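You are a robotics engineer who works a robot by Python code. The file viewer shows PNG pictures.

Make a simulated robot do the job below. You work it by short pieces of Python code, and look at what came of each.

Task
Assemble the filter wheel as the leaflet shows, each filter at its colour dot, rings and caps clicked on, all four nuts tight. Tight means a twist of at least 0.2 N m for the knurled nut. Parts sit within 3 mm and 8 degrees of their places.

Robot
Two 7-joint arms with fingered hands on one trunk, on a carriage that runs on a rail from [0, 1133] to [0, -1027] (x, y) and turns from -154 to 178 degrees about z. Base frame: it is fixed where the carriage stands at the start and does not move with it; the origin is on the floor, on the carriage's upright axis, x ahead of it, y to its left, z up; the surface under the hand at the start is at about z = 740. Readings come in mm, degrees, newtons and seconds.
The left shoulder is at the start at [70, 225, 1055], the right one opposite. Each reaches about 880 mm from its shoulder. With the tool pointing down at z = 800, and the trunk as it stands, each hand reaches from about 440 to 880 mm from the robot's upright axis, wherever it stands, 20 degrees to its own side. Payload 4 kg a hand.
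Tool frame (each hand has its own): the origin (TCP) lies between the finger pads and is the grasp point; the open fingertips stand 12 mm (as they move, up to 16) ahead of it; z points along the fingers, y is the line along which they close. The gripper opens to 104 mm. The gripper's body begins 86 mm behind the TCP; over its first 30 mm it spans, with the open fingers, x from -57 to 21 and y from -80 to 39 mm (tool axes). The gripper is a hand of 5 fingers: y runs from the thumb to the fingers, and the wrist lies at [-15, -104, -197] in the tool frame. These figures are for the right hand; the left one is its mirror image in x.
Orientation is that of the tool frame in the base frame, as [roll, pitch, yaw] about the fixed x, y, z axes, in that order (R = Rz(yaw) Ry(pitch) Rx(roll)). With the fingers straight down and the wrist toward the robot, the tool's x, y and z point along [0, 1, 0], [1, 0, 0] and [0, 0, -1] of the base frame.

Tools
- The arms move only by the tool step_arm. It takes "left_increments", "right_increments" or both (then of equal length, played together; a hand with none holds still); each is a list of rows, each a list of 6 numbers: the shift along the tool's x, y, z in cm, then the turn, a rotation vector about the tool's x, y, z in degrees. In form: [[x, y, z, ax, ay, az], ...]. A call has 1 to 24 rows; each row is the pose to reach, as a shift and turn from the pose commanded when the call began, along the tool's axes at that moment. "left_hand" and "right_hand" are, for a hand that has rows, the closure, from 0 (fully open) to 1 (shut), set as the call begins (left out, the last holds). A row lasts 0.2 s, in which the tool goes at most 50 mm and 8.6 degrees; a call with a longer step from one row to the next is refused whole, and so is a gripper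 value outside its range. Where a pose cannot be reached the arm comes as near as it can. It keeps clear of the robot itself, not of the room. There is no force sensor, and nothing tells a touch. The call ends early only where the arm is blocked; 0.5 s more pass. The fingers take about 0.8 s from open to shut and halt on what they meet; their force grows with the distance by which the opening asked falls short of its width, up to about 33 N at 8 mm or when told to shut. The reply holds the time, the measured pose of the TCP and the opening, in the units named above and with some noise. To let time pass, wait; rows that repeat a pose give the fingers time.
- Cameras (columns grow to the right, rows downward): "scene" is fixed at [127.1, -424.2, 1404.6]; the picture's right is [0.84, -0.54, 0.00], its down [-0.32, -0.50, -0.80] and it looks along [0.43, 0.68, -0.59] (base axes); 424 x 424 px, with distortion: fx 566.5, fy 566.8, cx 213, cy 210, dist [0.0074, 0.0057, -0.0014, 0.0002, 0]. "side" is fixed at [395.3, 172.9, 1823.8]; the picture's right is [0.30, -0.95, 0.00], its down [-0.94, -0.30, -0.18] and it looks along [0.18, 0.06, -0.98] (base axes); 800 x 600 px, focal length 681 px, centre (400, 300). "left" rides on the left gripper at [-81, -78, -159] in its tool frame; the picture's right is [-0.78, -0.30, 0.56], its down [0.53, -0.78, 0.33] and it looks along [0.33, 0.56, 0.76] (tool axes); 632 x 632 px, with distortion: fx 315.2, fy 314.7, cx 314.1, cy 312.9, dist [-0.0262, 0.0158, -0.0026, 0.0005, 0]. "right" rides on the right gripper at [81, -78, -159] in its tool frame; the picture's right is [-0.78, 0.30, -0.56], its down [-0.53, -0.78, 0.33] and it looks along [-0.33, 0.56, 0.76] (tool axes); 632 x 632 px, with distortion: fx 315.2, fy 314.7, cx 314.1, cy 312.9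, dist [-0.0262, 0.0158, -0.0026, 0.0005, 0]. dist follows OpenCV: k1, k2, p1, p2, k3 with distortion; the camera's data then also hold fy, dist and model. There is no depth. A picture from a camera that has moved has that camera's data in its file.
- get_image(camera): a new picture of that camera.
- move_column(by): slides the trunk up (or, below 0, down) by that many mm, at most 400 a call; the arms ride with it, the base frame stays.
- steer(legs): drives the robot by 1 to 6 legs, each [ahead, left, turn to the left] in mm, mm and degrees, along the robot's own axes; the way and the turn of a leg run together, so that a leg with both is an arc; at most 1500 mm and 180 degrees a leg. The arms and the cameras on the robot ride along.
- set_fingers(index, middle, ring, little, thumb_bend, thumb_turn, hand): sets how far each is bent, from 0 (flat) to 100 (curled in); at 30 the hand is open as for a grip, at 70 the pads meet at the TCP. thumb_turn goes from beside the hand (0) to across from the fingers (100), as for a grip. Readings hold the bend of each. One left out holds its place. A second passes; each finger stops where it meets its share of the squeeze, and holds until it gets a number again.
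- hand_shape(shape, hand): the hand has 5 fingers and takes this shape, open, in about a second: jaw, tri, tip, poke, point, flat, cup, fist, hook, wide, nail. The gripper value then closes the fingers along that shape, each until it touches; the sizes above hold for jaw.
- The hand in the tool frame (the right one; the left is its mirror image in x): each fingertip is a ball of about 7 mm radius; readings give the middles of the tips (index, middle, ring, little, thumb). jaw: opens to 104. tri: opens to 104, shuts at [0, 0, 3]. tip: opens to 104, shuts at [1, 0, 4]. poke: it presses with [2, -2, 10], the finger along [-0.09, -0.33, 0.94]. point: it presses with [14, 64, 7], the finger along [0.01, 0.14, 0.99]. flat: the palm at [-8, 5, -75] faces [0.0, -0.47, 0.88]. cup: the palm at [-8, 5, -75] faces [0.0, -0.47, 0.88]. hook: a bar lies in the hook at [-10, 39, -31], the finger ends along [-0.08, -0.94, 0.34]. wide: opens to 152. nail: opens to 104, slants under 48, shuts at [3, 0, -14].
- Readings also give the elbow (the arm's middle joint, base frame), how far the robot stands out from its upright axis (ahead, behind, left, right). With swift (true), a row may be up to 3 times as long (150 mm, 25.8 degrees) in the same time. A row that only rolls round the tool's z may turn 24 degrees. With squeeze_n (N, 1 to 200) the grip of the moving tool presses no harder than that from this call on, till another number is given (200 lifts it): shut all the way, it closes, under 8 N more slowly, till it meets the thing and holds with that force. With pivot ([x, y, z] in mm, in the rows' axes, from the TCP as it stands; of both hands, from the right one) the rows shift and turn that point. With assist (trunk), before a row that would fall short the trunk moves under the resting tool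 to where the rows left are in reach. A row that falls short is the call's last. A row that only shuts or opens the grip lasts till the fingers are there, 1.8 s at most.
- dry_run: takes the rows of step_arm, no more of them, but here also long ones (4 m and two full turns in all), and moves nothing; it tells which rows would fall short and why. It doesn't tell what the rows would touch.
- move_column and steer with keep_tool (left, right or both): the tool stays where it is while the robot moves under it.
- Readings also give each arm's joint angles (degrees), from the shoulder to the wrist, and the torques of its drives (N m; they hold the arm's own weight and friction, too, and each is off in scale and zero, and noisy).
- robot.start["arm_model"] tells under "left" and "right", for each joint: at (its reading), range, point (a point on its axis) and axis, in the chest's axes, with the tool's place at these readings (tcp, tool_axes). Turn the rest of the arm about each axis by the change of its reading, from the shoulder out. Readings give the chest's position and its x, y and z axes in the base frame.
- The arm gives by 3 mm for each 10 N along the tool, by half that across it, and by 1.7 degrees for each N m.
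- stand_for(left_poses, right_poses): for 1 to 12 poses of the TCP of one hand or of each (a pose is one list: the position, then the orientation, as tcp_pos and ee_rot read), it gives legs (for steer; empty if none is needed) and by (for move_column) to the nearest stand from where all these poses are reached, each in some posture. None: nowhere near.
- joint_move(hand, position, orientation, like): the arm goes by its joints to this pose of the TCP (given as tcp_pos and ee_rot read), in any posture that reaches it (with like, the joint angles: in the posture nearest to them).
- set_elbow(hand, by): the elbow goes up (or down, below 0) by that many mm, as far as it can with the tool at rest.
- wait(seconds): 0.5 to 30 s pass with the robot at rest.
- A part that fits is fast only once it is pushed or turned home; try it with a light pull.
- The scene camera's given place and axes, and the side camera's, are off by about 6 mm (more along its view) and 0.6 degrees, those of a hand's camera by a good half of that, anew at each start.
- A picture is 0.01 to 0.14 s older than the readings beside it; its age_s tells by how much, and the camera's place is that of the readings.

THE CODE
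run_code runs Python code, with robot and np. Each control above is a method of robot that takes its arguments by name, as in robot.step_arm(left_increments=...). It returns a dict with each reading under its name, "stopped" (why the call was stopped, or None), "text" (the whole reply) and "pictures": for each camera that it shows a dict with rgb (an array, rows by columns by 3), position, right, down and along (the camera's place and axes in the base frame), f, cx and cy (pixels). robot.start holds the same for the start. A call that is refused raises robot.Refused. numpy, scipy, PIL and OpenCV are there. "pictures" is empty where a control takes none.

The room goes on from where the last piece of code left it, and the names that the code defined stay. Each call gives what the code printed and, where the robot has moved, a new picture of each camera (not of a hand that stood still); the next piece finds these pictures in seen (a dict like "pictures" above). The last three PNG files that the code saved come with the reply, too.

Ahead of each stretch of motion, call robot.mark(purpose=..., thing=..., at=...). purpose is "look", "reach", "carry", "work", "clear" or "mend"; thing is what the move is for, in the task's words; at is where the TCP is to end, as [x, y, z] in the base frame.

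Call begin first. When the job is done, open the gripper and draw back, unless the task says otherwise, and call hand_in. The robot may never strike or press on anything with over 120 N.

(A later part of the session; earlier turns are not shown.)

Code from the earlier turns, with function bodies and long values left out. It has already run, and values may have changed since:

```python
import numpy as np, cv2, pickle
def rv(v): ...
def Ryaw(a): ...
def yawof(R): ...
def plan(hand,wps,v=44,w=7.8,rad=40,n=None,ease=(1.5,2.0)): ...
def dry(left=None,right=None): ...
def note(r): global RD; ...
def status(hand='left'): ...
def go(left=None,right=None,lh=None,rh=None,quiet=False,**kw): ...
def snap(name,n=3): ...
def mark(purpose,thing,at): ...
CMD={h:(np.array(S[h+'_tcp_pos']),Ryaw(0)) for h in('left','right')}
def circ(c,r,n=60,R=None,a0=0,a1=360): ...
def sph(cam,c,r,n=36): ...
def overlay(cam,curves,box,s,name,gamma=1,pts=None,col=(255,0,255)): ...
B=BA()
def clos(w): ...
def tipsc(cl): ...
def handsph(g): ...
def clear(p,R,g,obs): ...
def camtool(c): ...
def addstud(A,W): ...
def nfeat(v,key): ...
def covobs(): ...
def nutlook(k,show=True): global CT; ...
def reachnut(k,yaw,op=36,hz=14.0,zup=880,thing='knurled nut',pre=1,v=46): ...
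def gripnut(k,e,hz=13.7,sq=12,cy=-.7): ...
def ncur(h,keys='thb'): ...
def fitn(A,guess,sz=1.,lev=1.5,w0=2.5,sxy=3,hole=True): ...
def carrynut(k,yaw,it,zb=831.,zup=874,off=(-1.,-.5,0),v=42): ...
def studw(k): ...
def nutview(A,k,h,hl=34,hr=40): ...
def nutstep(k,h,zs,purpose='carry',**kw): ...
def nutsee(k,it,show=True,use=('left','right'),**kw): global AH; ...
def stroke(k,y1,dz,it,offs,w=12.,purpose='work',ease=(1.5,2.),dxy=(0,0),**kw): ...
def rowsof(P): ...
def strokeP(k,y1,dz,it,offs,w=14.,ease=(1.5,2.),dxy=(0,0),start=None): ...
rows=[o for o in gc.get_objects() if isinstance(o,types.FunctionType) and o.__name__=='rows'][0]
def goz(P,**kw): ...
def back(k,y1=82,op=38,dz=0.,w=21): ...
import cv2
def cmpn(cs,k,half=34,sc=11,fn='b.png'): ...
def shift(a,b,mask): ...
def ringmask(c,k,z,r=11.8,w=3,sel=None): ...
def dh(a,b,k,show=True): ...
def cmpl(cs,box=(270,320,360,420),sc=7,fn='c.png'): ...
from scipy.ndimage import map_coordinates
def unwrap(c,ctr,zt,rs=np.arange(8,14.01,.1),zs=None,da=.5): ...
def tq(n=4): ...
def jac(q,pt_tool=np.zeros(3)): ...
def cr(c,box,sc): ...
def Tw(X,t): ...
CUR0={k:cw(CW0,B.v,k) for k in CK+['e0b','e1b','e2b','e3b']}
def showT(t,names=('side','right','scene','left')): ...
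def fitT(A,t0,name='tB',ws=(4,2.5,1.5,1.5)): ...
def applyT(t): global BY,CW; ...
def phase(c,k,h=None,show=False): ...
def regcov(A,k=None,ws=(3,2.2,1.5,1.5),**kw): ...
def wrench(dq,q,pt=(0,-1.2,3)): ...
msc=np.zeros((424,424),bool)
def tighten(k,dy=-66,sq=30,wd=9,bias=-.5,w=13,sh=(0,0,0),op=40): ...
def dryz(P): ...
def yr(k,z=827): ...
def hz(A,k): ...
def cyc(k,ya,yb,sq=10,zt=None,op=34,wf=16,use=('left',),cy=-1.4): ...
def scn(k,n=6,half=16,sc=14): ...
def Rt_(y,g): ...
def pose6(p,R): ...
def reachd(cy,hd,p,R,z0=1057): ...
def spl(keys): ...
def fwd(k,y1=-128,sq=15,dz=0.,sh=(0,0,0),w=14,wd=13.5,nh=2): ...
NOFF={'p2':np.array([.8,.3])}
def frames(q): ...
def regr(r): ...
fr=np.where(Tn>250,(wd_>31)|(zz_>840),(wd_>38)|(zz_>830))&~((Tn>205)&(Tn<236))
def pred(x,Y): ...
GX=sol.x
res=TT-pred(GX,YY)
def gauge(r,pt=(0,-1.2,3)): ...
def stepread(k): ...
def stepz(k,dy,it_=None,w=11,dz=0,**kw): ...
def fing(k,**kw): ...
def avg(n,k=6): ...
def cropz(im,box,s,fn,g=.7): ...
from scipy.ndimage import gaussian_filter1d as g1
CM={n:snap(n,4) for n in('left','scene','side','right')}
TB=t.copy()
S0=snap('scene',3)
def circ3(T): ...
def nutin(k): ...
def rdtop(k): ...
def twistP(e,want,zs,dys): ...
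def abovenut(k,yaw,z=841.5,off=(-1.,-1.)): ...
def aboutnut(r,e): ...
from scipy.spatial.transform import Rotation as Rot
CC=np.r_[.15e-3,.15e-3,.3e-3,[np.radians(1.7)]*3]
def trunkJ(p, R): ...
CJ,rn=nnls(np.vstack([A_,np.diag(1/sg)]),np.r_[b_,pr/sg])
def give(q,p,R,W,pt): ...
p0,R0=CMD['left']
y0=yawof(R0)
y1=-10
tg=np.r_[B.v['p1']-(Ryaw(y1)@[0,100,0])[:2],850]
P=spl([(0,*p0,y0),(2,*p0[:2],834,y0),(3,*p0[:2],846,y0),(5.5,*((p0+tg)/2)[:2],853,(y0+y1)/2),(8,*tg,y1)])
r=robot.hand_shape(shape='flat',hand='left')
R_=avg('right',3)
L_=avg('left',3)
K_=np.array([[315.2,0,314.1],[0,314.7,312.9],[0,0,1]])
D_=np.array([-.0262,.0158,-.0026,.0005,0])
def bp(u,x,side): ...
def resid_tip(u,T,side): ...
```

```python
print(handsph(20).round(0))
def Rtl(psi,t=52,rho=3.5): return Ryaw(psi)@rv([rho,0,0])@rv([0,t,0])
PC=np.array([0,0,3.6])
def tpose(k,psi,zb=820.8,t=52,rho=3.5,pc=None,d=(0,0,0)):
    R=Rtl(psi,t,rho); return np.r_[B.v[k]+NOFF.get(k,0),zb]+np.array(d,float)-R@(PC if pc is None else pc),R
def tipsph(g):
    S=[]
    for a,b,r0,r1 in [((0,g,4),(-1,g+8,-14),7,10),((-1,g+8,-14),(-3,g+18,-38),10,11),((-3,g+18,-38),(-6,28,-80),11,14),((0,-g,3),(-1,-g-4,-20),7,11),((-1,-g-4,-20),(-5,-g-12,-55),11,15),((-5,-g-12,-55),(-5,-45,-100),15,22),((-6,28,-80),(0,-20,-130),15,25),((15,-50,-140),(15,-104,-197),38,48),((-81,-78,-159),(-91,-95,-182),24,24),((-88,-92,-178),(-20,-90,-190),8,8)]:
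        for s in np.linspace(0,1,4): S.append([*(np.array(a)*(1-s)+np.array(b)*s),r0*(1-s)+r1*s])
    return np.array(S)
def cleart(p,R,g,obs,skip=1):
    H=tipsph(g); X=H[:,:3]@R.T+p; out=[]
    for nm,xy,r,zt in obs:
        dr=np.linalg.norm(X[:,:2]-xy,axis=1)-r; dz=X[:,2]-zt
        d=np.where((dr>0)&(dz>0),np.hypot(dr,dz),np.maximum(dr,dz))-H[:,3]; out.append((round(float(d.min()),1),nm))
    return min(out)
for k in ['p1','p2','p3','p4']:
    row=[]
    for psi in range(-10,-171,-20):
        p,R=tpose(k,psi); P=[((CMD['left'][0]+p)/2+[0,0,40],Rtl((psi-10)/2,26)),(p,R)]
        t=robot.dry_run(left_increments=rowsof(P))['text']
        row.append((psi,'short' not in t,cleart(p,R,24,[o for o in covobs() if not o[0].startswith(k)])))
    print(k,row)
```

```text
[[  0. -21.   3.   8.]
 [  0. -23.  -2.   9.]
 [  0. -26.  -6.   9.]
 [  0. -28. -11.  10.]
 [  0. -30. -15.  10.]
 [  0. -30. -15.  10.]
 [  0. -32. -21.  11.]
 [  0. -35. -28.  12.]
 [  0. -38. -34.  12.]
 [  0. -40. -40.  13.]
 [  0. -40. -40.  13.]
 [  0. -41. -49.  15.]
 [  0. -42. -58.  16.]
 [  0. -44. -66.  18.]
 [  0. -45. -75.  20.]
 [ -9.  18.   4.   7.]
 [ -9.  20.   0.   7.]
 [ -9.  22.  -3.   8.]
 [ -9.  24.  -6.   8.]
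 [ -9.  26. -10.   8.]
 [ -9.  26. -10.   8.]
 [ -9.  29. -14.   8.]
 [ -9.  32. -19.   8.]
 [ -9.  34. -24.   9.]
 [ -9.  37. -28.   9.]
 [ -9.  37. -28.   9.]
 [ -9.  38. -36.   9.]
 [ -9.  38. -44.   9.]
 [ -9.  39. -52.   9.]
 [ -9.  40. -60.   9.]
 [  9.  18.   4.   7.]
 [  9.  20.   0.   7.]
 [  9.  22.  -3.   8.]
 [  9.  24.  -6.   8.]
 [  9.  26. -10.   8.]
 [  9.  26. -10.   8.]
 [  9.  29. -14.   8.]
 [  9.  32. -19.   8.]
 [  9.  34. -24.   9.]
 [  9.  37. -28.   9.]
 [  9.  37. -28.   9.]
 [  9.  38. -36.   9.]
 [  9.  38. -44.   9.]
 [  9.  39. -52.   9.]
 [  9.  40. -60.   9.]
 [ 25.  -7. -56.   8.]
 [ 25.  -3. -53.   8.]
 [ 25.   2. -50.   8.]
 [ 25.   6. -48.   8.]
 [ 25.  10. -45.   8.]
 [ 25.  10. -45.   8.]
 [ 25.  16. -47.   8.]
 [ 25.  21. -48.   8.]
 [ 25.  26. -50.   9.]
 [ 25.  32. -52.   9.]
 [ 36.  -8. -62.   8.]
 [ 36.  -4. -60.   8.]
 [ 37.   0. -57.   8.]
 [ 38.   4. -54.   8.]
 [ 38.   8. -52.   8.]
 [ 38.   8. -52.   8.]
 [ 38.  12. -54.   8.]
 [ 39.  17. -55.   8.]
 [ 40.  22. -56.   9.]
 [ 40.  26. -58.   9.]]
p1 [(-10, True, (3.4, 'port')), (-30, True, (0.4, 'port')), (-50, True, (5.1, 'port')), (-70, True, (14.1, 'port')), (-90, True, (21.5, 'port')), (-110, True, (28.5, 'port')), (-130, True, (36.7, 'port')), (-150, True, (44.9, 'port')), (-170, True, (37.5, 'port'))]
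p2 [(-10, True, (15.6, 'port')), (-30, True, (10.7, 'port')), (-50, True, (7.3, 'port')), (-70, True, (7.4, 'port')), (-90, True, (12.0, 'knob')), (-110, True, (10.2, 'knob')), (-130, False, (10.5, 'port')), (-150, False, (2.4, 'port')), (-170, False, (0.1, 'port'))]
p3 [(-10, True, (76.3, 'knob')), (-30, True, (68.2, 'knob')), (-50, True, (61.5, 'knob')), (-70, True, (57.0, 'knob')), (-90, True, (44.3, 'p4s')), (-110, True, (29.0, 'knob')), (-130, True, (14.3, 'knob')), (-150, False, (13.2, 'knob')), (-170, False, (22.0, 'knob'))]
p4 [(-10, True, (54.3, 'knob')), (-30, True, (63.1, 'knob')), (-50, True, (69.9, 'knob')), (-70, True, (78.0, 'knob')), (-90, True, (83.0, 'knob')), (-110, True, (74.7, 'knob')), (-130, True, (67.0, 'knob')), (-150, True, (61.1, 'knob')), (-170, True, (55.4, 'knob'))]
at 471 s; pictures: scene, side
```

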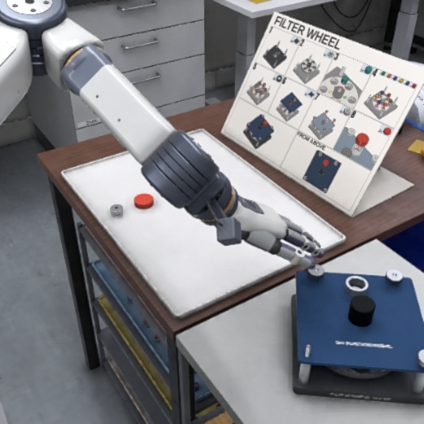

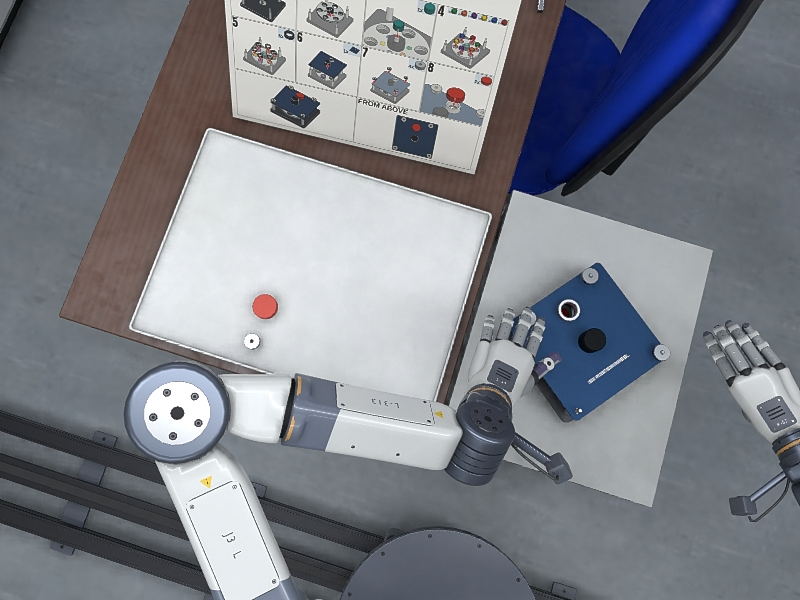

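```python
p,R=tpose('p1',-65,d=(1.,1.,.6))
p0,R0=CMD['left']; h=Ryaw(-65)@[1,0,0]
w=[(p-h*42+[0,0,34],Rtl(-50,38)),(p-h*10+[0,0,10],Rtl(-64,51)),(p,R)]
pl_=plan('left',w,v=30,w=8.2,rad=[25,10],ease=(1.5,2.5))
print(len(pl_),[cleart(a,b,31,covobs()) for a,b in pl_]); t=dry(pl_); assert 'short' not in t,t
mark('reach','knurled nut',p)
r=robot.hand_shape(shape='tip',hand='left'); note(r); print(r['left_fingertips'])
go(pl_,lh=clos(40)); print(RD['left_fingertips'],RD['left_bend'],RD['left_joint angles'],RD['left_elbow'])
```

```text
12 [(50.7, 'p1n'), (44.7, 'p1n'), (39.3, 'p1n'), (35.5, 'p1n'), (33.3, 'p1n'), (32.5, 'p1n'), (31.5, 'p1n'), (29.2, 'p1n'), (22.3, 'knob'), (15.2, 'p1n'), (8.4, 'port'), (5.7, 'port')]
Traceback (most recent call last):
  File "code293", line 5, in <module>
    print(len(pl_),[cleart(a,b,31,covobs()) for a,b in pl_]); t=dry(pl_); assert 'short' not in t,t
                                                                ~~~^^^^^
TypeError: 'list' object is not callable
at 471 s; pictures: none, as the robot has not moved
```

```python
print(type(dry),type(go),type(rowsof))
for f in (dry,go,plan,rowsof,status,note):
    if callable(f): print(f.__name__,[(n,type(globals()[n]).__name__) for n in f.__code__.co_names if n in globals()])
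```

```text
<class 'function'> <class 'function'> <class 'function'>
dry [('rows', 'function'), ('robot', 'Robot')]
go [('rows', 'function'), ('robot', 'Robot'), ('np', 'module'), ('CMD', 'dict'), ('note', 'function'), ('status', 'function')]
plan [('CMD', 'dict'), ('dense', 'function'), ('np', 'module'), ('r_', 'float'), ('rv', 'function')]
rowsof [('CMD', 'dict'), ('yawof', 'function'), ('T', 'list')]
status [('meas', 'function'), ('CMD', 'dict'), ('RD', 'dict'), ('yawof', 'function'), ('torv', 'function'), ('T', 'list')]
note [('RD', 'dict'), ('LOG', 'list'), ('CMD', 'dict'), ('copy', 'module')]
at 471 s; pictures: none, as the robot has not moved
```

```python
import dis,types
def names(f):
    out=set()
    def rec(co):
        for i in dis.get_instructions(co):
            if i.opname=='LOAD_GLOBAL': out.add(i.argval)
        for c_ in co.co_consts:
            if isinstance(c_,types.CodeType): rec(c_)
    rec(f.__code__); return [(n,type(globals()[n]).__name__) for n in out if n in globals()]
print(names(rows)); dis.dis(rows)
```

```text
[('row', 'list'), ('CMD', 'dict')]
  28           RESUME                   0

  29           LOAD_GLOBAL              0 (CMD)
               LOAD_FAST                0 (hand)
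               BINARY_SUBSCR
               UNPACK_SEQUENCE          2
               STORE_FAST_STORE_FAST   35 (p0, R0)
               LOAD_FAST                1 (poses)
               GET_ITER
               LOAD_FAST_AND_CLEAR      4 (p)
               LOAD_FAST_AND_CLEAR      5 (R)
               SWAP                     3
       L1:     BUILD_LIST               0
               SWAP                     2
               GET_ITER
       L2:     FOR_ITER                17 (to L3)
               UNPACK_SEQUENCE          2
               STORE_FAST_STORE_FAST   69 (p, R)
               LOAD_GLOBAL              3 (row + NULL)
               LOAD_FAST_LOAD_FAST     35 (p0, R0)
               LOAD_FAST_LOAD_FAST     69 (p, R)
               CALL                     4
               LIST_APPEND              2
               JUMP_BACKWARD           19 (to L2)
       L3:     END_FOR
               POP_TOP
       L4:     SWAP                     3
               STORE_FAST               5 (R)
               STORE_FAST               4 (p)
               RETURN_VALUE

  --   L5:     SWAP                     2
               POP_TOP

  29           SWAP                     3
               STORE_FAST               5 (R)
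               STORE_FAST               4 (p)
               RERAISE                  0
ExceptionTable:
  L1 to L4 -> L5 [3]
at 471 s; pictures: none, as the robot has not moved
```

```python
def row(p0,R0,p,R): return [float(x) for x in np.r_[R0.T@(np.array(p,float)-p0)/10,np.degrees(Rot.from_matrix(R0.T@R).as_rotvec())]]
mine={'L_','R_','K_','D_','A_','b_','pr','sg','wt','rn','CC','CJ','ims','im','avg','cropz','bp','resid_tip','circ3','nutin','rdtop','TOPS','twistP','abovenut','RING','aboutnut','give','trunkJ','Rtl','PC','tpose','tipsph','cleart','names','g1','Lprev','Lnow','A2','b2','Jp','Jt','J0','tt','tau','W0','dx','pc','Rc','nutw','pm','tg','m','off','psi','hh','sd','ph','a_','u','D','T','W','s','J','q','d','e','h','w','t','p','R','c','r','k','n','f','P','fn'}
for n_,f_ in list(globals().items()):
    if isinstance(f_,types.FunctionType) and f_.__code__.co_filename.startswith('code'):
        num=int(''.join(ch for ch in f_.__code__.co_filename if ch.isdigit()) or 0)
        hit=[a for a,_ in names(f_) if a in mine]
        if hit and num<268: print(n_,num,hit)
print(np.array(rows('left',pl_))[[0,-1]],np.array(rowsof([(CMD['left'][0]+[3,4,5],Ryaw(5))])),rows('left',[(CMD['left'][0]+[3,4,5],Ryaw(5))]))
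```

```text
[[ -0.11   0.3   -0.04  -0.46   1.73   1.83]
 [ -0.06   9.86   2.64 -21.95  49.49  52.62]] [[  0.45   0.23  -0.5    0.     0.   -15.  ]] [[0.4460175545049623, 0.22598305483689024, -0.4999999999999999, -3.1253131944839286e-31, 1.8369701987210308e-15, -15.000000000000009]]
at 471 s; pictures: none, as the robot has not moved
```

```python
p,R=tpose('p1',-70,d=(1.,1.,.6))
h=Ryaw(-70)@[1,0,0]
w=[(p-h*42+[0,0,34],Rtl(-54,38)),(p-h*10+[0,0,10],Rtl(-69,51)),(p,R)]
pl_=plan('left',w,v=30,w=8.2,rad=[25,10],ease=(1.5,2.5))
print(len(pl_),[cleart(a,b,28,covobs()) for a,b in pl_]); t=dry(pl_); assert 'short' not in t,t
mark('reach','knurled nut',p)
r=robot.hand_shape(shape='tip',hand='left'); note(r); print(r['left_fingertips'])
go(pl_,lh=clos(38)); print(RD['left_fingertips'],RD['left_bend'],RD['left_joint angles'],RD['left_elbow'])
```

```text
12 [(53.3, 'p1n'), (47.7, 'p1n'), (42.2, 'p1n'), (38.0, 'p1n'), (35.2, 'p1n'), (33.4, 'p1n'), (31.5, 'p1n'), (28.3, 'p1n'), (22.1, 'p1n'), (12.9, 'p1n'), (8.4, 'p1n'), (8.4, 'p1n')]
[[0.2, 60.8, 1.4], [9.2, -3.2, -41.5], [25.2, -7.4, -50.9], [37.7, -9.0, -57.1], [-5.4, -52.9, 3.9]]
left t 474.5 cmd [606.48  25.65 823.61] yaw -70.0 meas-cmd [-0.68 -0.55 -0.01] rot [-0.07 -0.16 -0.07] w 37.4 stopped None
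[[0.2, 27.0, 4.3], [9.4, -4.0, -47.4], [24.5, -7.0, -55.3], [37.2, -8.4, -61.3], [-0.3, -26.5, 3.0]] [55.0, 93.0, 95.0, 96.0, 56.0, 100.0] [102.0, 44.6, -124.2, 120.8, 15.1, -52.7, 33.1] [377.0, 346.3, 1103.6]
at 475 s; pictures: scene, left, side
```

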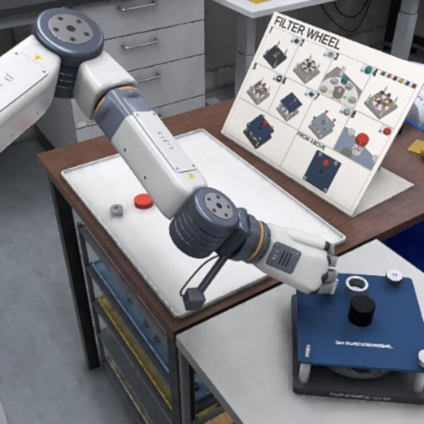

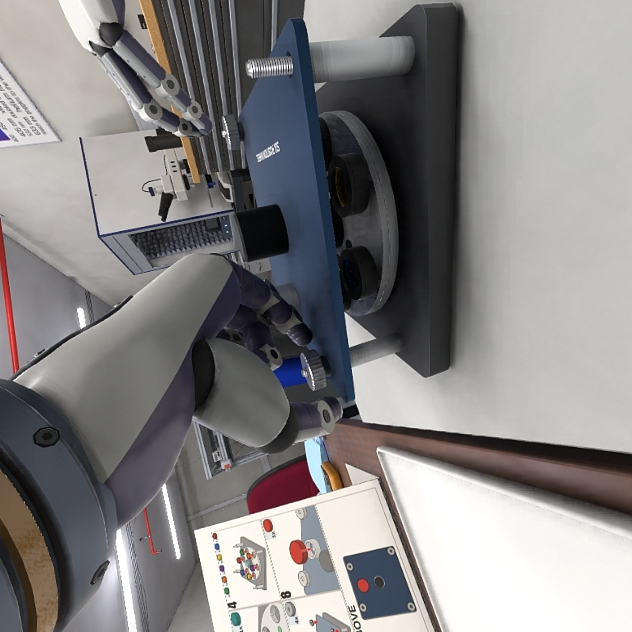

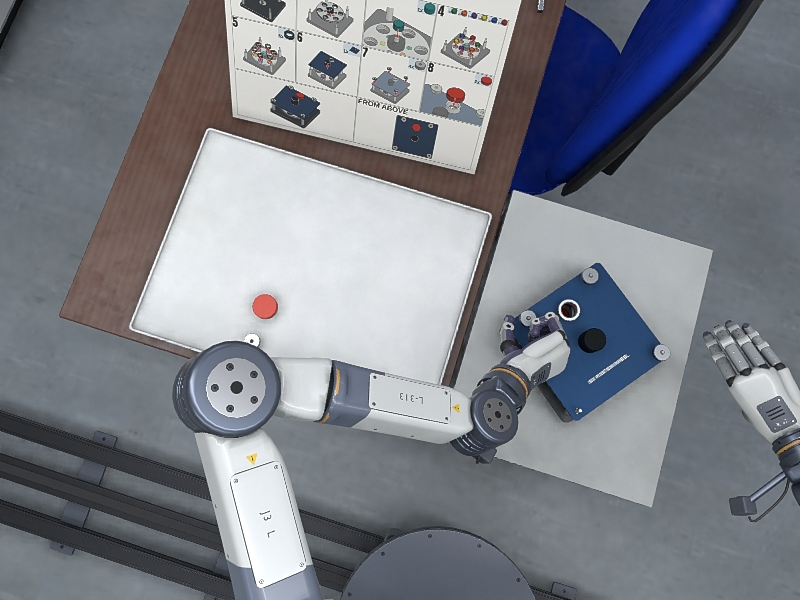

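```python
c=snap('left',5); p_0,R_0=camtool(c); regcov({'left':c},pr=False); p,R=camtool(c); print('true-cmd',p-CMD['left'][0],'prior',p_0-CMD['left'][0],B.sd['c%d'%c.id])
cur=[Tw(x,TB) for x in CUR0.values()]+[circ(np.r_[B.v[k],z],11.6,40) for z in (815.3,824.2) for k in ('p1','p3')]+[circ(np.r_[B.v['p4'],826.8],3,12)]
overlay(c,cur,(200,0,480,440),3,'a.png',.8)
overlay(c,cur+[sph(c,t_,7) for t_ in tipsc(c)[[0,4]]],(270,310,370,440),8,'b.png',.8)
```

```text
true-cmd [-1.91 -1.03 -1.62] prior [-1.14 -1.35 -1.89] [0.11 0.2  0.14 0.05 0.04 0.03]
at 475 s; pictures: a.png, b.png
```

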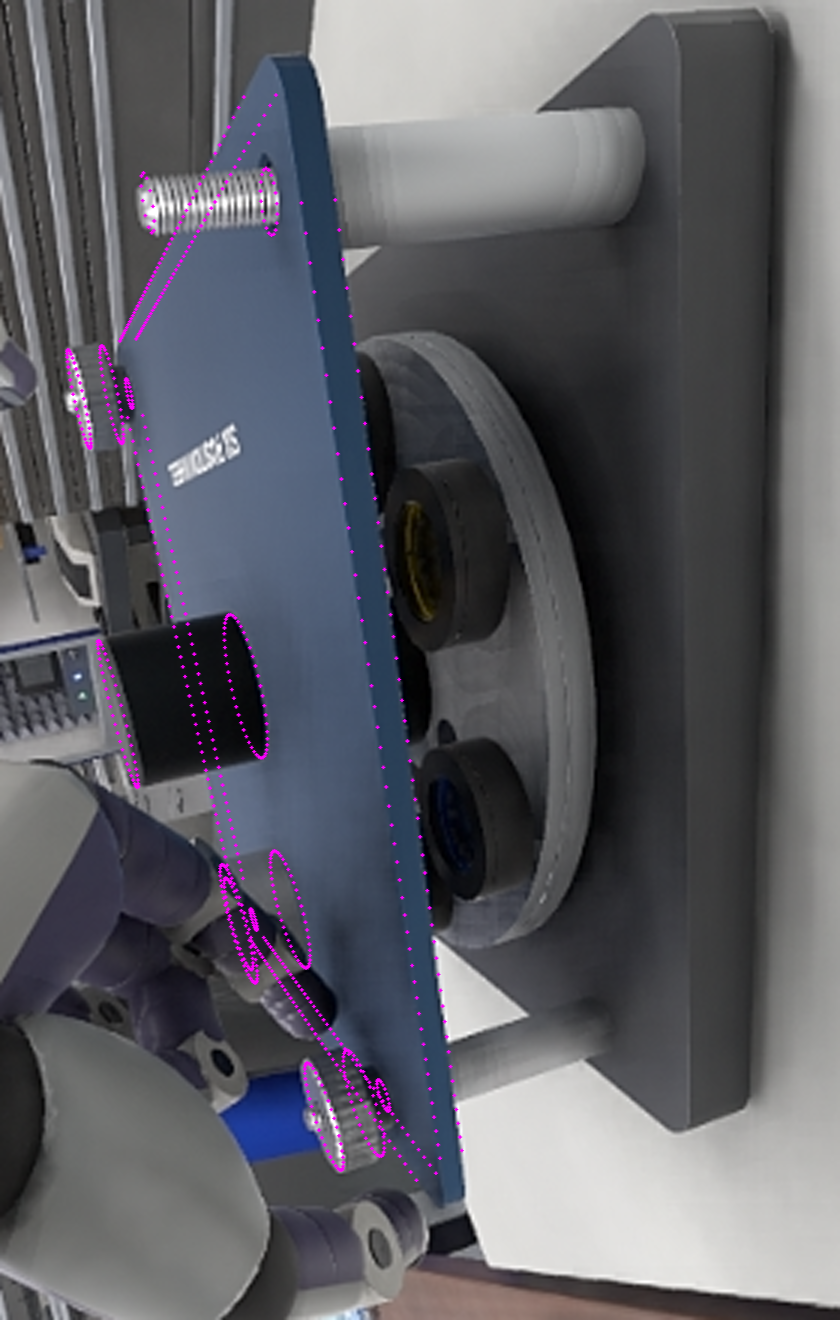

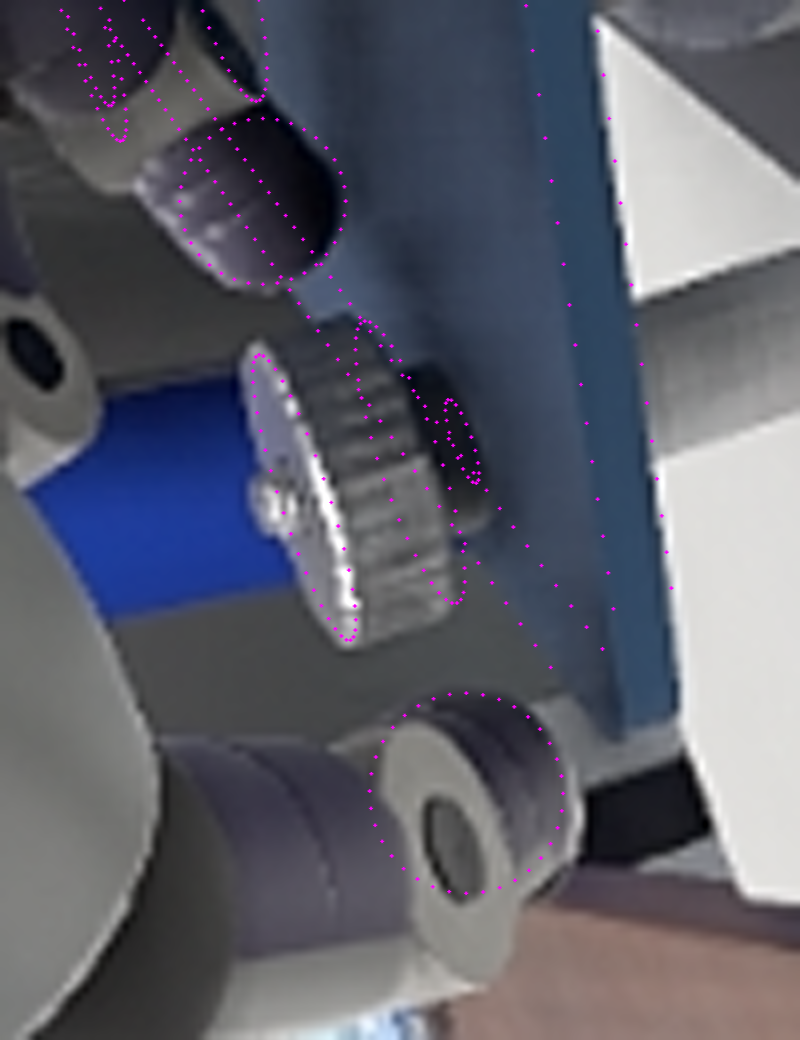

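```python
def sidenut(c,k,show=None,z0=824.3):
    """fit the nut's axis across the view and its height by its outline; knurl phase from the side face"""
    B.setc(c); G=c.rgb.astype(float).mean(2); ctr=B.v[k]+NOFF.get(k,0)
    hh,sd=fitn({'left':c},np.r_[ctr,z0-13.9,0,0],sz=.6)
    az=np.degrees(np.arctan2(*(c.p[:2]-hh[:2])[::-1])); a=az+np.arange(-48,48.1,.5); U=[]
    for z in np.arange(6.5,12.1,.5):
        u=c.proj(np.c_[hh[0]+11.8*np.cos(np.radians(a)),hh[1]+11.8*np.sin(np.radians(a)),np.full(len(a),hh[2]+z)]); U.append(map_coordinates(G,[u[:,1],u[:,0]],order=3))
    s=np.mean(U,0); s=s-g1(s,14); w=np.hanning(len(a)); z=(s*w*np.exp(1j*np.radians(a*30))).sum()/w.sum()
    return hh,sd,(np.degrees(np.angle(z))/30)%12,abs(z)
def tilted(k,pr_=True,n=5):
    c=snap('left',n); regcov({'left':c},pr=False); p,R=camtool(c); hh,sd,ph,am_=sidenut(c,k); Tp=np.array(RD['left_fingertips'])[[0,4]]
    Rh=Ryaw(yawof(R)); ctr=np.r_[B.v[k]+NOFF.get(k,0),824.3]; rel=(Tp@R.T+p-ctr)@Rh*[1,1,-1]
    J,_,_=jac(RD['left_joint angles'],R.T@(ctr-[0,0,4]-p)); d=(np.array(RD['left_joint torques'])-pred(GX,regr(RD)))/(1+GX[28:35])
    Q=np.kron(np.eye(2),R.T@Rh); sgm=res[fr].std(0); A=(J@Q)/sgm[:,None]; C=np.linalg.inv(A.T@A+np.diag(1/np.array([10,10,10,.04,.03,2])**2)); W=C@A.T@(d/sgm)
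    TILT.append((dict(RD),c,W))
    if pr_: print('t',RD['time_s'],'psi %.1f'%yawof(R),'phase %.1f (%.1f)'%(ph,am_),'nut off',(hh[:2]-ctr[:2]).round(1),'top %.2f'%(hh[2]+13.9),'true-cmd',(p-CMD['left'][0]).round(1),'\n  tips',Tp.tolist(),'rel nut top (fwd,side,up)',rel.round(1).tolist(),'\n  F',W[:3].round(1),'Mz %.2f +-%.2f'%(W[5],np.sqrt(C[5,5])))
    return c,p,R,rel,W
TILT=[]
c,p,R,rel,W=tilted('p1'); print(yawof(CMD['left'][1]))
hh,sd,ph,am_=sidenut(c,'p3'); print('p3',hh,sd)
hh,sd,ph,am_=sidenut(c,'p1'); print('p1',hh,sd)
overlay(c,[nfeat(B.v,q)+hh[:3] for q in 'tbn'],(290,340,340,400),16,'b.png',.7)
```

```text
t 474.5 psi -70.0 phase 2.6 (6.7) nut off [ 3.1 -0.8] top 824.46 true-cmd [-1.9 -1.  -1.6] 
  tips [[0.2, 27.0, 4.3], [-0.3, -26.5, 3.0]] rel nut top (fwd,side,up) [[-0.2, 26.7, -6.4], [-1.5, -26.7, -2.8]] 
  F [0.8 0.2 1.6] Mz 0.10 +-0.08
-70.00000000000001
p3 [ 621.   -177.49  810.27    0.96   -0.31] [1.76 1.83 0.3  0.79 0.79]
p1 [611.23  24.95 810.56   0.82   0.25] [1.89 0.34 0.33 0.66 0.62]
at 475 s; pictures: b.png
```

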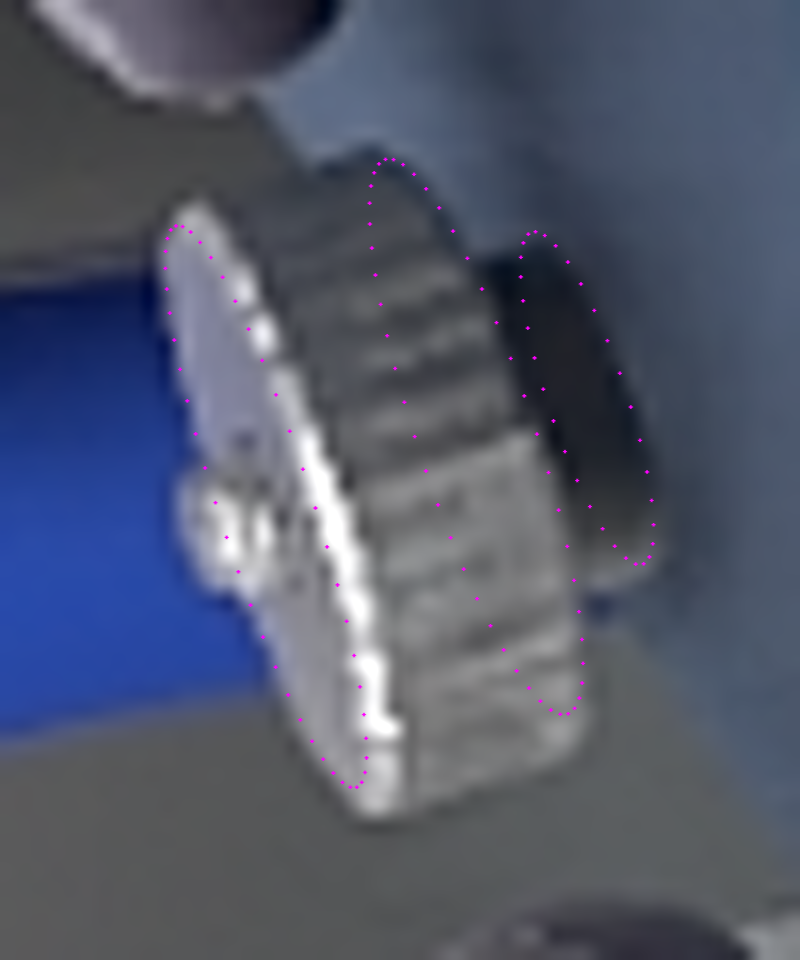

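```python
def sidenut(c,k,z0=824.3):
    B.setc(c); G=c.rgb.astype(float).mean(2); ctr=B.v[k]+NOFF.get(k,0)
    hh,sd=fitn({'left':c},np.r_[ctr,z0-13.9,0,0],sz=.6)
    v=hh[:3]+[0,0,9]-c.p; hh=hh.copy(); hh[:3]+=v*((ctr-hh[:2])@v[:2])/(v[:2]@v[:2])   # slide along the view to the stud's depth
    az=np.degrees(np.arctan2(*(c.p[:2]-hh[:2])[::-1])); a=az+np.arange(-48,48.1,.5); U=[]
    for z in np.arange(6.5,12.1,.5):
        u=c.proj(np.c_[hh[0]+12.1*np.cos(np.radians(a)),hh[1]+12.1*np.sin(np.radians(a)),np.full(len(a),hh[2]+z)]); U.append(map_coordinates(G,[u[:,1],u[:,0]],order=3))
    s=np.mean(U,0); s=s-g1(s,14); w=np.hanning(len(a)); z=(s*w*np.exp(1j*np.radians(a*30))).sum()/w.sum()
    return hh,sd,(np.degrees(np.angle(z))/30)%12,abs(z)
print(sidenut(c,'p1'))
p0,R0=CMD['left']; h=Ryaw(-70)@[1,0,0]; q=p0+h*.8+[0,0,1.3]
mark('reach','knurled nut',q); go([(q,R0)]*2,lh=1,squeeze_n=24)
c,p,R,rel,W=tilted('p1'); cropz(c.rgb.astype(float),(270,310,370,440),8,'b.png')
```

```text
(array([608.06,  25.17, 811.15,   0.82,   0.25]), array([1.89, 0.34, 0.33, 0.66, 0.62]), np.float64(2.6277818876789567), np.float64(6.7356099641665415))
left t 475.5 cmd [607.24  25.92 824.91] yaw -70.0 meas-cmd [-1.84  0.18 -0.31] rot [-0.24 -0.    0.07] w 18.8 stopped None
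t 475.5 psi -70.0 phase 4.2 (3.6) nut off [-0.  -0.2] top 824.99 true-cmd [-2.  -0.8 -0.7] 
  tips [[0.5, 19.5, 5.7], [0.1, -17.8, 3.6]] rel nut top (fwd,side,up) [[1.9, 18.9, -4.4], [0.0, -18.3, -1.2]] 
  F [ 0.1 -0.5  0.2] Mz 0.02 +-0.07
at 476 s; pictures: scene, left, side, b.png
```

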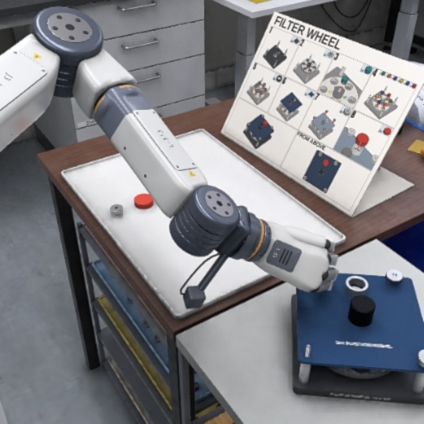

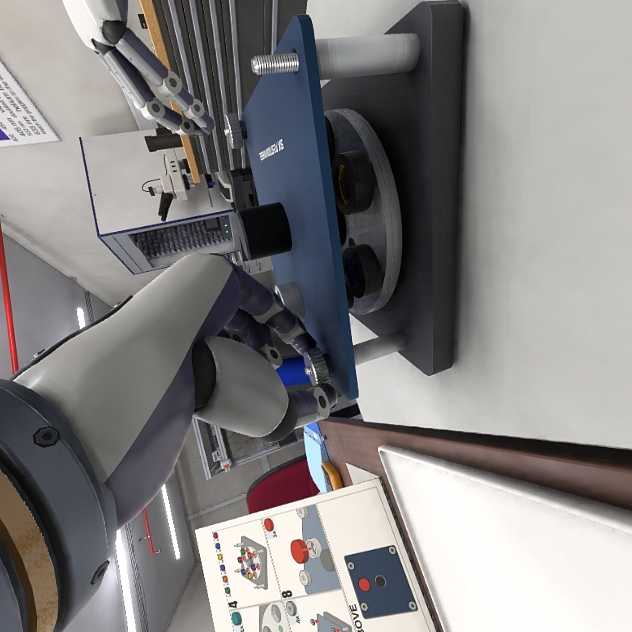

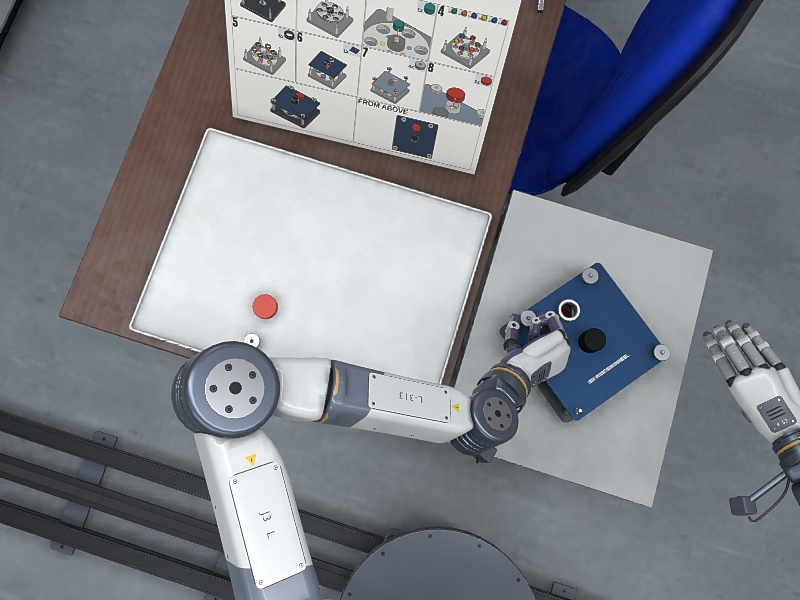

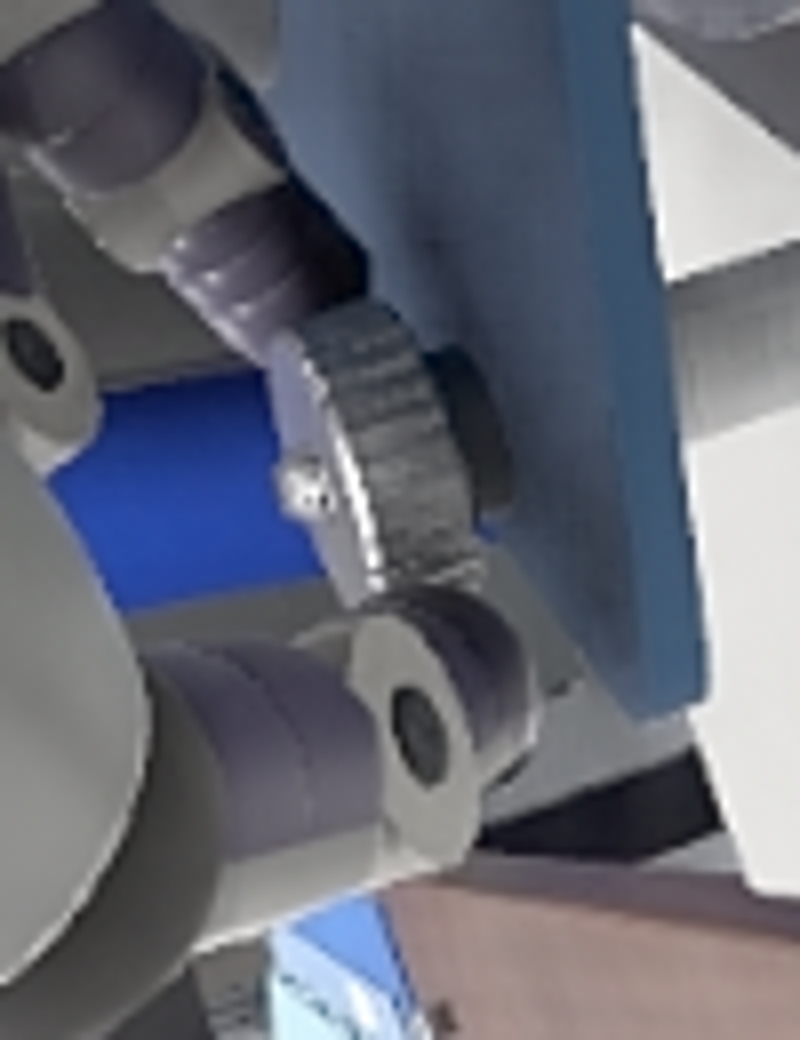

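```python
def tturn(k,dys,lead=0.,dz=0.,nh=0,off=None,**kw):
    p0,R0=CMD['left']; o=np.r_[B.v[k]+NOFF.get(k,0)-(np.array([-2.,-.8]) if off is None else np.array(off)),0]; P=[(p0,R0)]*nh
    for dy in dys:
        s=dy/dys[-1]; Q=rv([0,0,dy]); R=Q@R0; P.append((o+Q@(p0-o)+Ryaw(yawof(R))@[lead*s,0,0]+[0,0,dz*s],R))
    t=dry(P); assert 'short' not in t,t
    mark('work','knurled nut',P[-1][0]); return go(P,**kw)
tturn('p1',[-4,-11,-16],lead=.6,dz=-.5,nh=5)
c,p,R,rel,W=tilted('p1'); cropz(c.rgb.astype(float),(270,310,370,440),8,'b.png'); print('base shift',shift(S0,snap('scene',2),msc)[0])
```

```text
left t 477.7 cmd [607.77  26.78 824.41] yaw -86.0 meas-cmd [-0.27  0.12  0.29] rot [ 0.02 -0.14  0.19] w 18.1 stopped None
t 477.7 psi -85.7 phase 1.1 (1.6) nut off [0.2 0.4] top 824.95 true-cmd [-0.9  0.4 -0. ] 
  tips [[0.4, 18.0, 4.0], [-3.1, -15.1, 1.7]] rel nut top (fwd,side,up) [[2.3, 16.3, -3.1], [-1.7, -16.8, -2.5]] 
  F [0.6 4.5 4.8] Mz 0.21 +-0.08
base shift [-0.09  0.08]
at 478 s; pictures: scene, left, side, b.png
```

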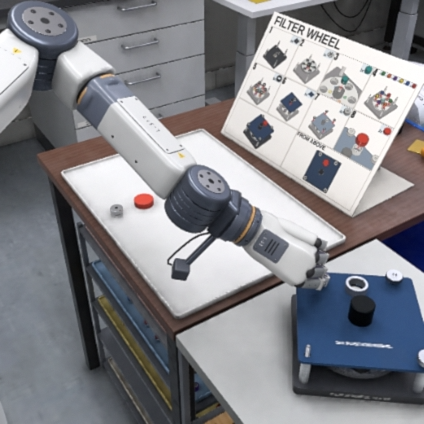

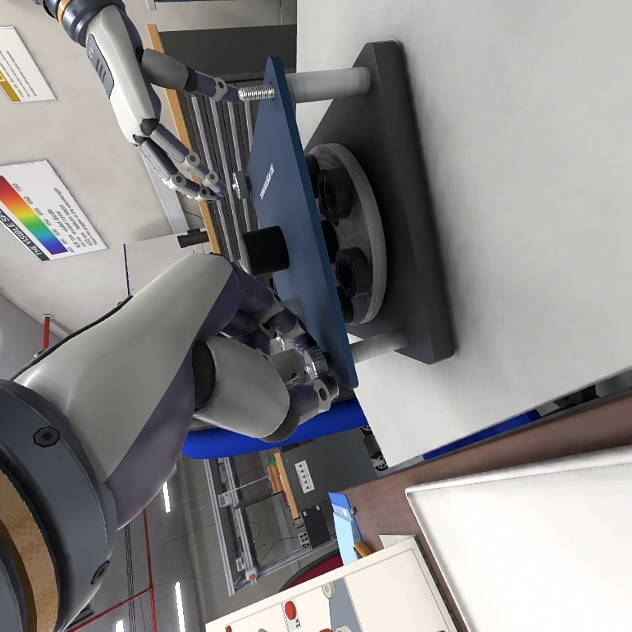

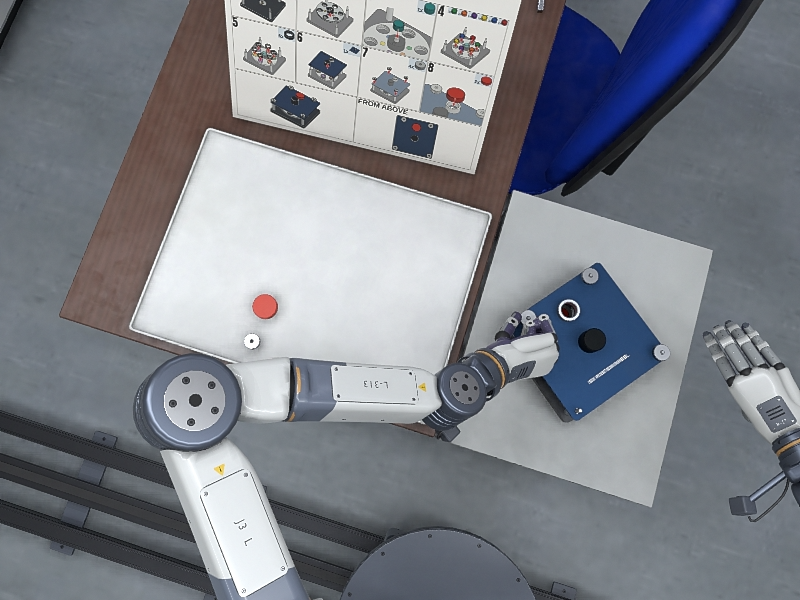

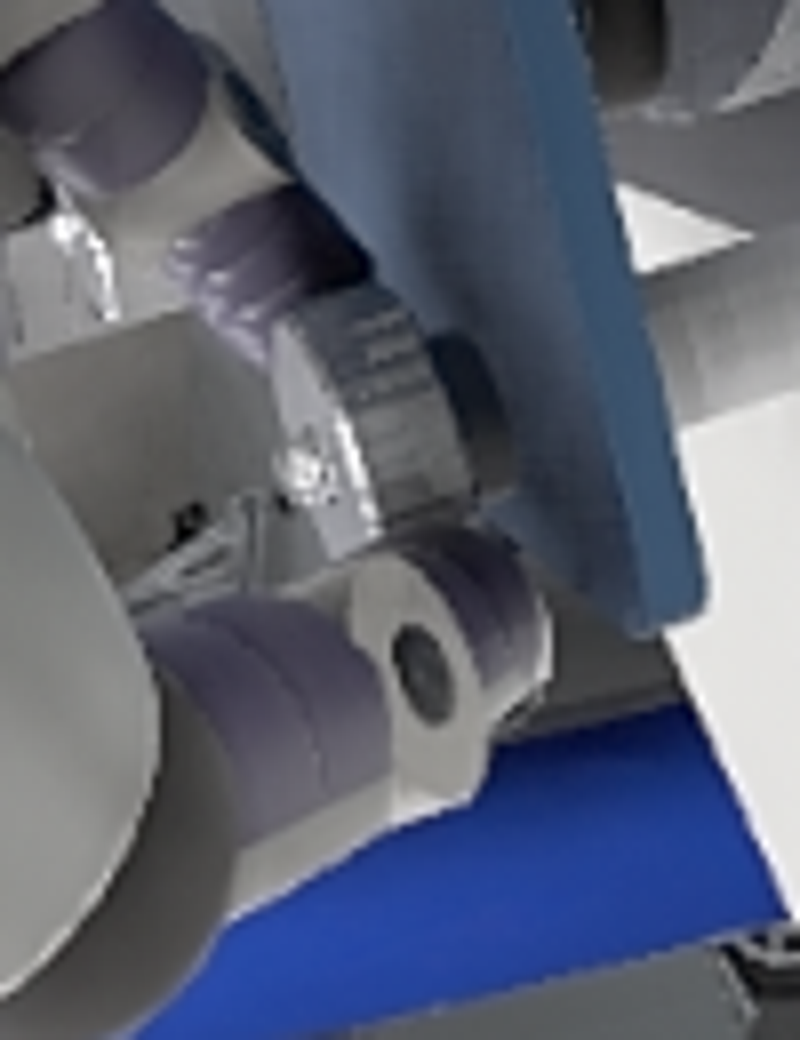

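```python
tturn('p1',[-7,-14],lead=.3,dz=0)
c,p,R,rel,W=tilted('p1'); cropz(c.rgb.astype(float),(270,310,370,440),8,'b.png'); print('base shift',shift(S0,snap('scene',2),msc)[0])
```

```text
left t 478.5 cmd [608.19  27.28 824.41] yaw -100.0 meas-cmd [-4.39  0.32  1.19] rot [ 0.19 -0.09  0.12] w 18.1 stopped None
t 478.5 psi -99.7 phase 7.4 (0.7) nut off [0.2 0.2] top 825.02 true-cmd [-5.5 -0.3  0.3] 
  tips [[-1.2, 15.6, 3.8], [-4.0, -14.6, 2.3]] rel nut top (fwd,side,up) [[-3.3, 15.0, -3.8], [-6.2, -15.2, -3.2]] 
  F [8.4 4.5 6. ] Mz 0.25 +-0.08
base shift [-0.1   0.06]
at 479 s; pictures: scene, left, side, b.png
```

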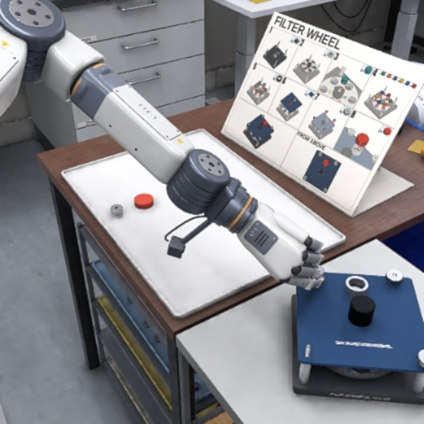

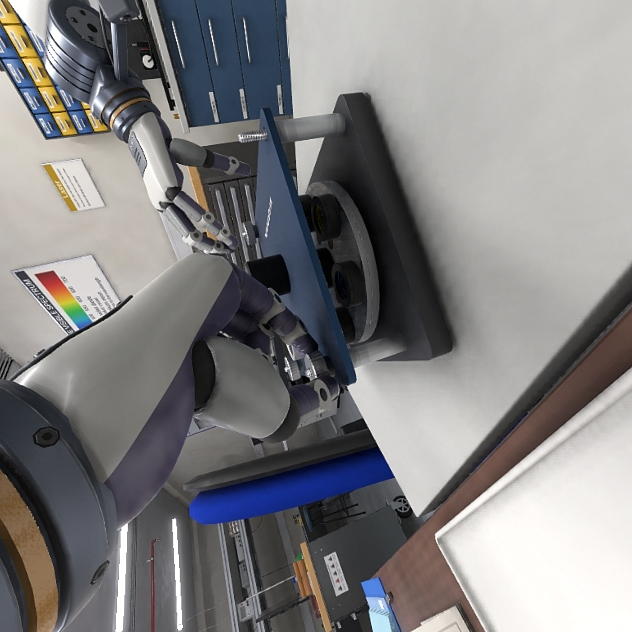

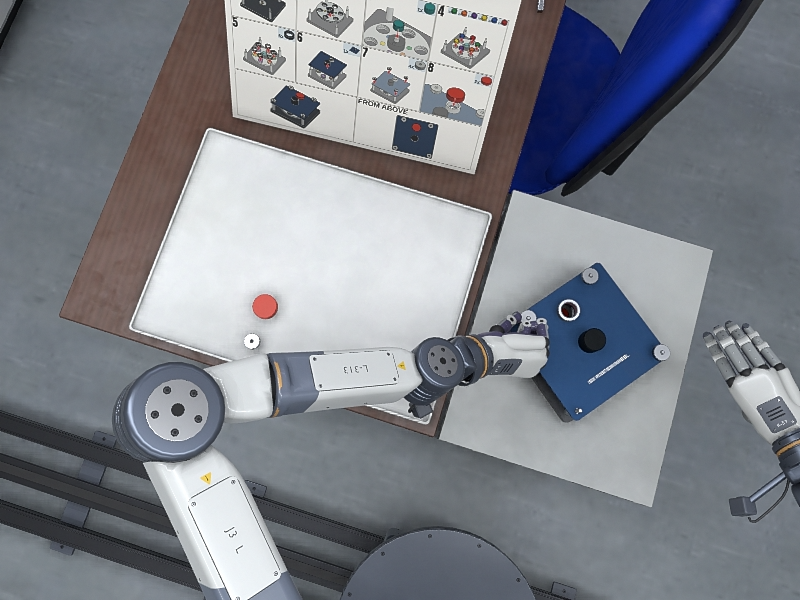

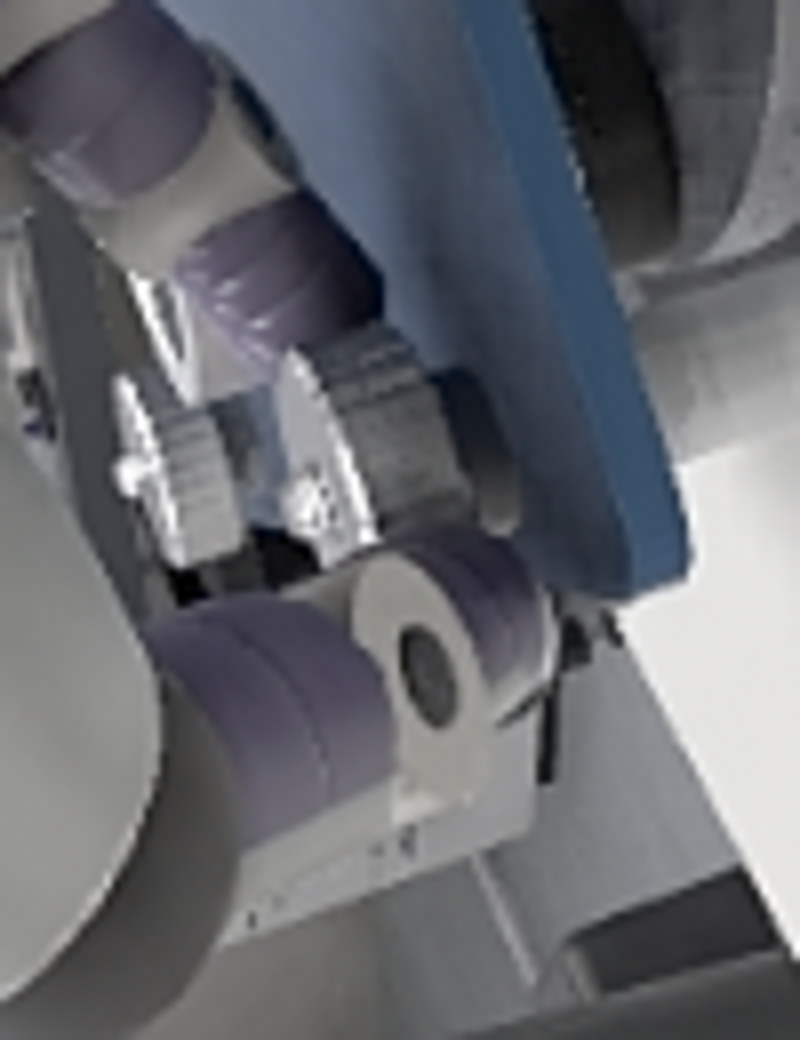

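```python
for i in range(2):
    r=robot.wait(seconds=.5); note(r); tilted('p1',n=2)
p0,R0=CMD['left']; mark('clear','knurled nut',p0); go([(p0,R0)],lh=clos(40)); tilted('p1')
r=robot.wait(seconds=.5); note(r); c,*_=tilted('p1'); cropz(c.rgb.astype(float),(270,310,370,440),8,'b.png')
for r,c,W in TILT: print(r['time_s'],r['left_joint torques'],(np.array(r['left_joint torques'])-pred(GX,regr(r))).round(2),W.round(2))
print('base shift',shift(S0,snap('scene',2),msc)[0])
```

```text
t 479.0 psi -99.7 phase 7.7 (0.7) nut off [0.2 0.3] top 825.05 true-cmd [-5.7 -0.3  0.4] 
  tips [[-1.2, 15.6, 3.8], [-4.0, -14.6, 2.3]] rel nut top (fwd,side,up) [[-3.5, 15.1, -3.8], [-6.4, -15.1, -3.2]] 
  F [8.2 4.  5.5] Mz 0.15 +-0.08
t 479.5 psi -99.7 phase 6.5 (0.8) nut off [0.1 0.2] top 825.00 true-cmd [-5.7 -0.3  0.3] 
  tips [[-1.2, 15.6, 3.8], [-3.2, -14.5, 2.0]] rel nut top (fwd,side,up) [[-3.4, 15.1, -3.9], [-6.1, -15.0, -2.4]] 
  F [7.1 3.3 4.7] Mz 0.21 +-0.08
left t 480.7 cmd [608.19  27.28 824.41] yaw -100.0 meas-cmd [-1.69 -1.28  0.09] rot [ 0.04 -0.15  0.07] w 39.7 stopped None
t 480.7 psi -100.1 phase 1.1 (7.0) nut off [0.4 0.6] top 824.57 true-cmd [ 0.3 -1.5 -2.1] 
  tips [[-0.2, 26.8, 4.0], [0.3, -27.6, 2.7]] rel nut top (fwd,side,up) [[3.4, 26.4, -6.2], [2.7, -27.8, -1.7]] 
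  F [1.3 1.  1.5] Mz 0.00 +-0.08
t 481.2 psi -100.1 phase 1.5 (6.9) nut off [0.5 0.7] top 824.55 true-cmd [ 0.3 -1.6 -2. ] 
  tips [[-0.2, 26.8, 4.0], [0.3, -27.6, 2.7]] rel nut top (fwd,side,up) [[3.4, 26.6, -6.2], [2.7, -27.7, -1.7]] 
  F [0.5 0.1 0.8] Mz 0.04 +-0.08
474.5 [14.83, -0.63, 6.24, -0.53, -0.66, -0.03, 0.03] [-0.55  0.09 -0.44 -0.25  0.16  0.07 -0.04] [ 0.83  0.15  1.55  0.   -0.    0.1 ]
475.5 [14.72, -1.1, 6.5, -0.37, -0.76, -0.25, 0.03] [-0.64 -0.35 -0.19 -0.05  0.06 -0.16 -0.04] [ 0.14 -0.46  0.21  0.01  0.01  0.02]
477.7 [12.69, -3.68, 6.03, 0.99, -0.28, 1.09, 0.08] [-2.08 -2.35 -0.79  1.32  0.26  1.    0.01] [0.58 4.54 4.76 0.01 0.   0.21]
478.5 [13.92, -3.83, 6.71, -1.89, -0.27, 0.32, -0.13] [-0.74 -1.82 -0.11 -1.28 -0.07  0.08 -0.2 ] [ 8.4   4.46  6.02 -0.   -0.    0.25]
479.0 [13.93, -3.68, 6.81, -1.84, -0.34, 0.1, -0.1] [-0.74 -1.67 -0.01 -1.23 -0.14 -0.14 -0.17] [8.19 4.02 5.53 0.01 0.   0.15]
479.5 [13.25, -3.17, 7.14, -1.85, -0.4, 0.19, -0.11] [-1.42 -1.16  0.32 -1.24 -0.2  -0.05 -0.18] [ 7.11  3.28  4.66 -0.   -0.    0.21]
480.7 [13.55, -2.4, 6.92, -0.4, -0.2, 0.17, 0.05] [-1.2  -0.44  0.09  0.22 -0.   -0.07 -0.02] [1.27 0.96 1.52 0.01 0.01 0.  ]
481.2 [14.12, -1.97, 6.76, -0.72, -0.17, 0.23, 0.05] [-0.63 -0.01 -0.07 -0.1   0.03 -0.01 -0.02] [ 0.47  0.11  0.77 -0.   -0.    0.04]
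base shift [-0.09  0.06]
at 481 s; pictures: scene, left, side, b.png
```

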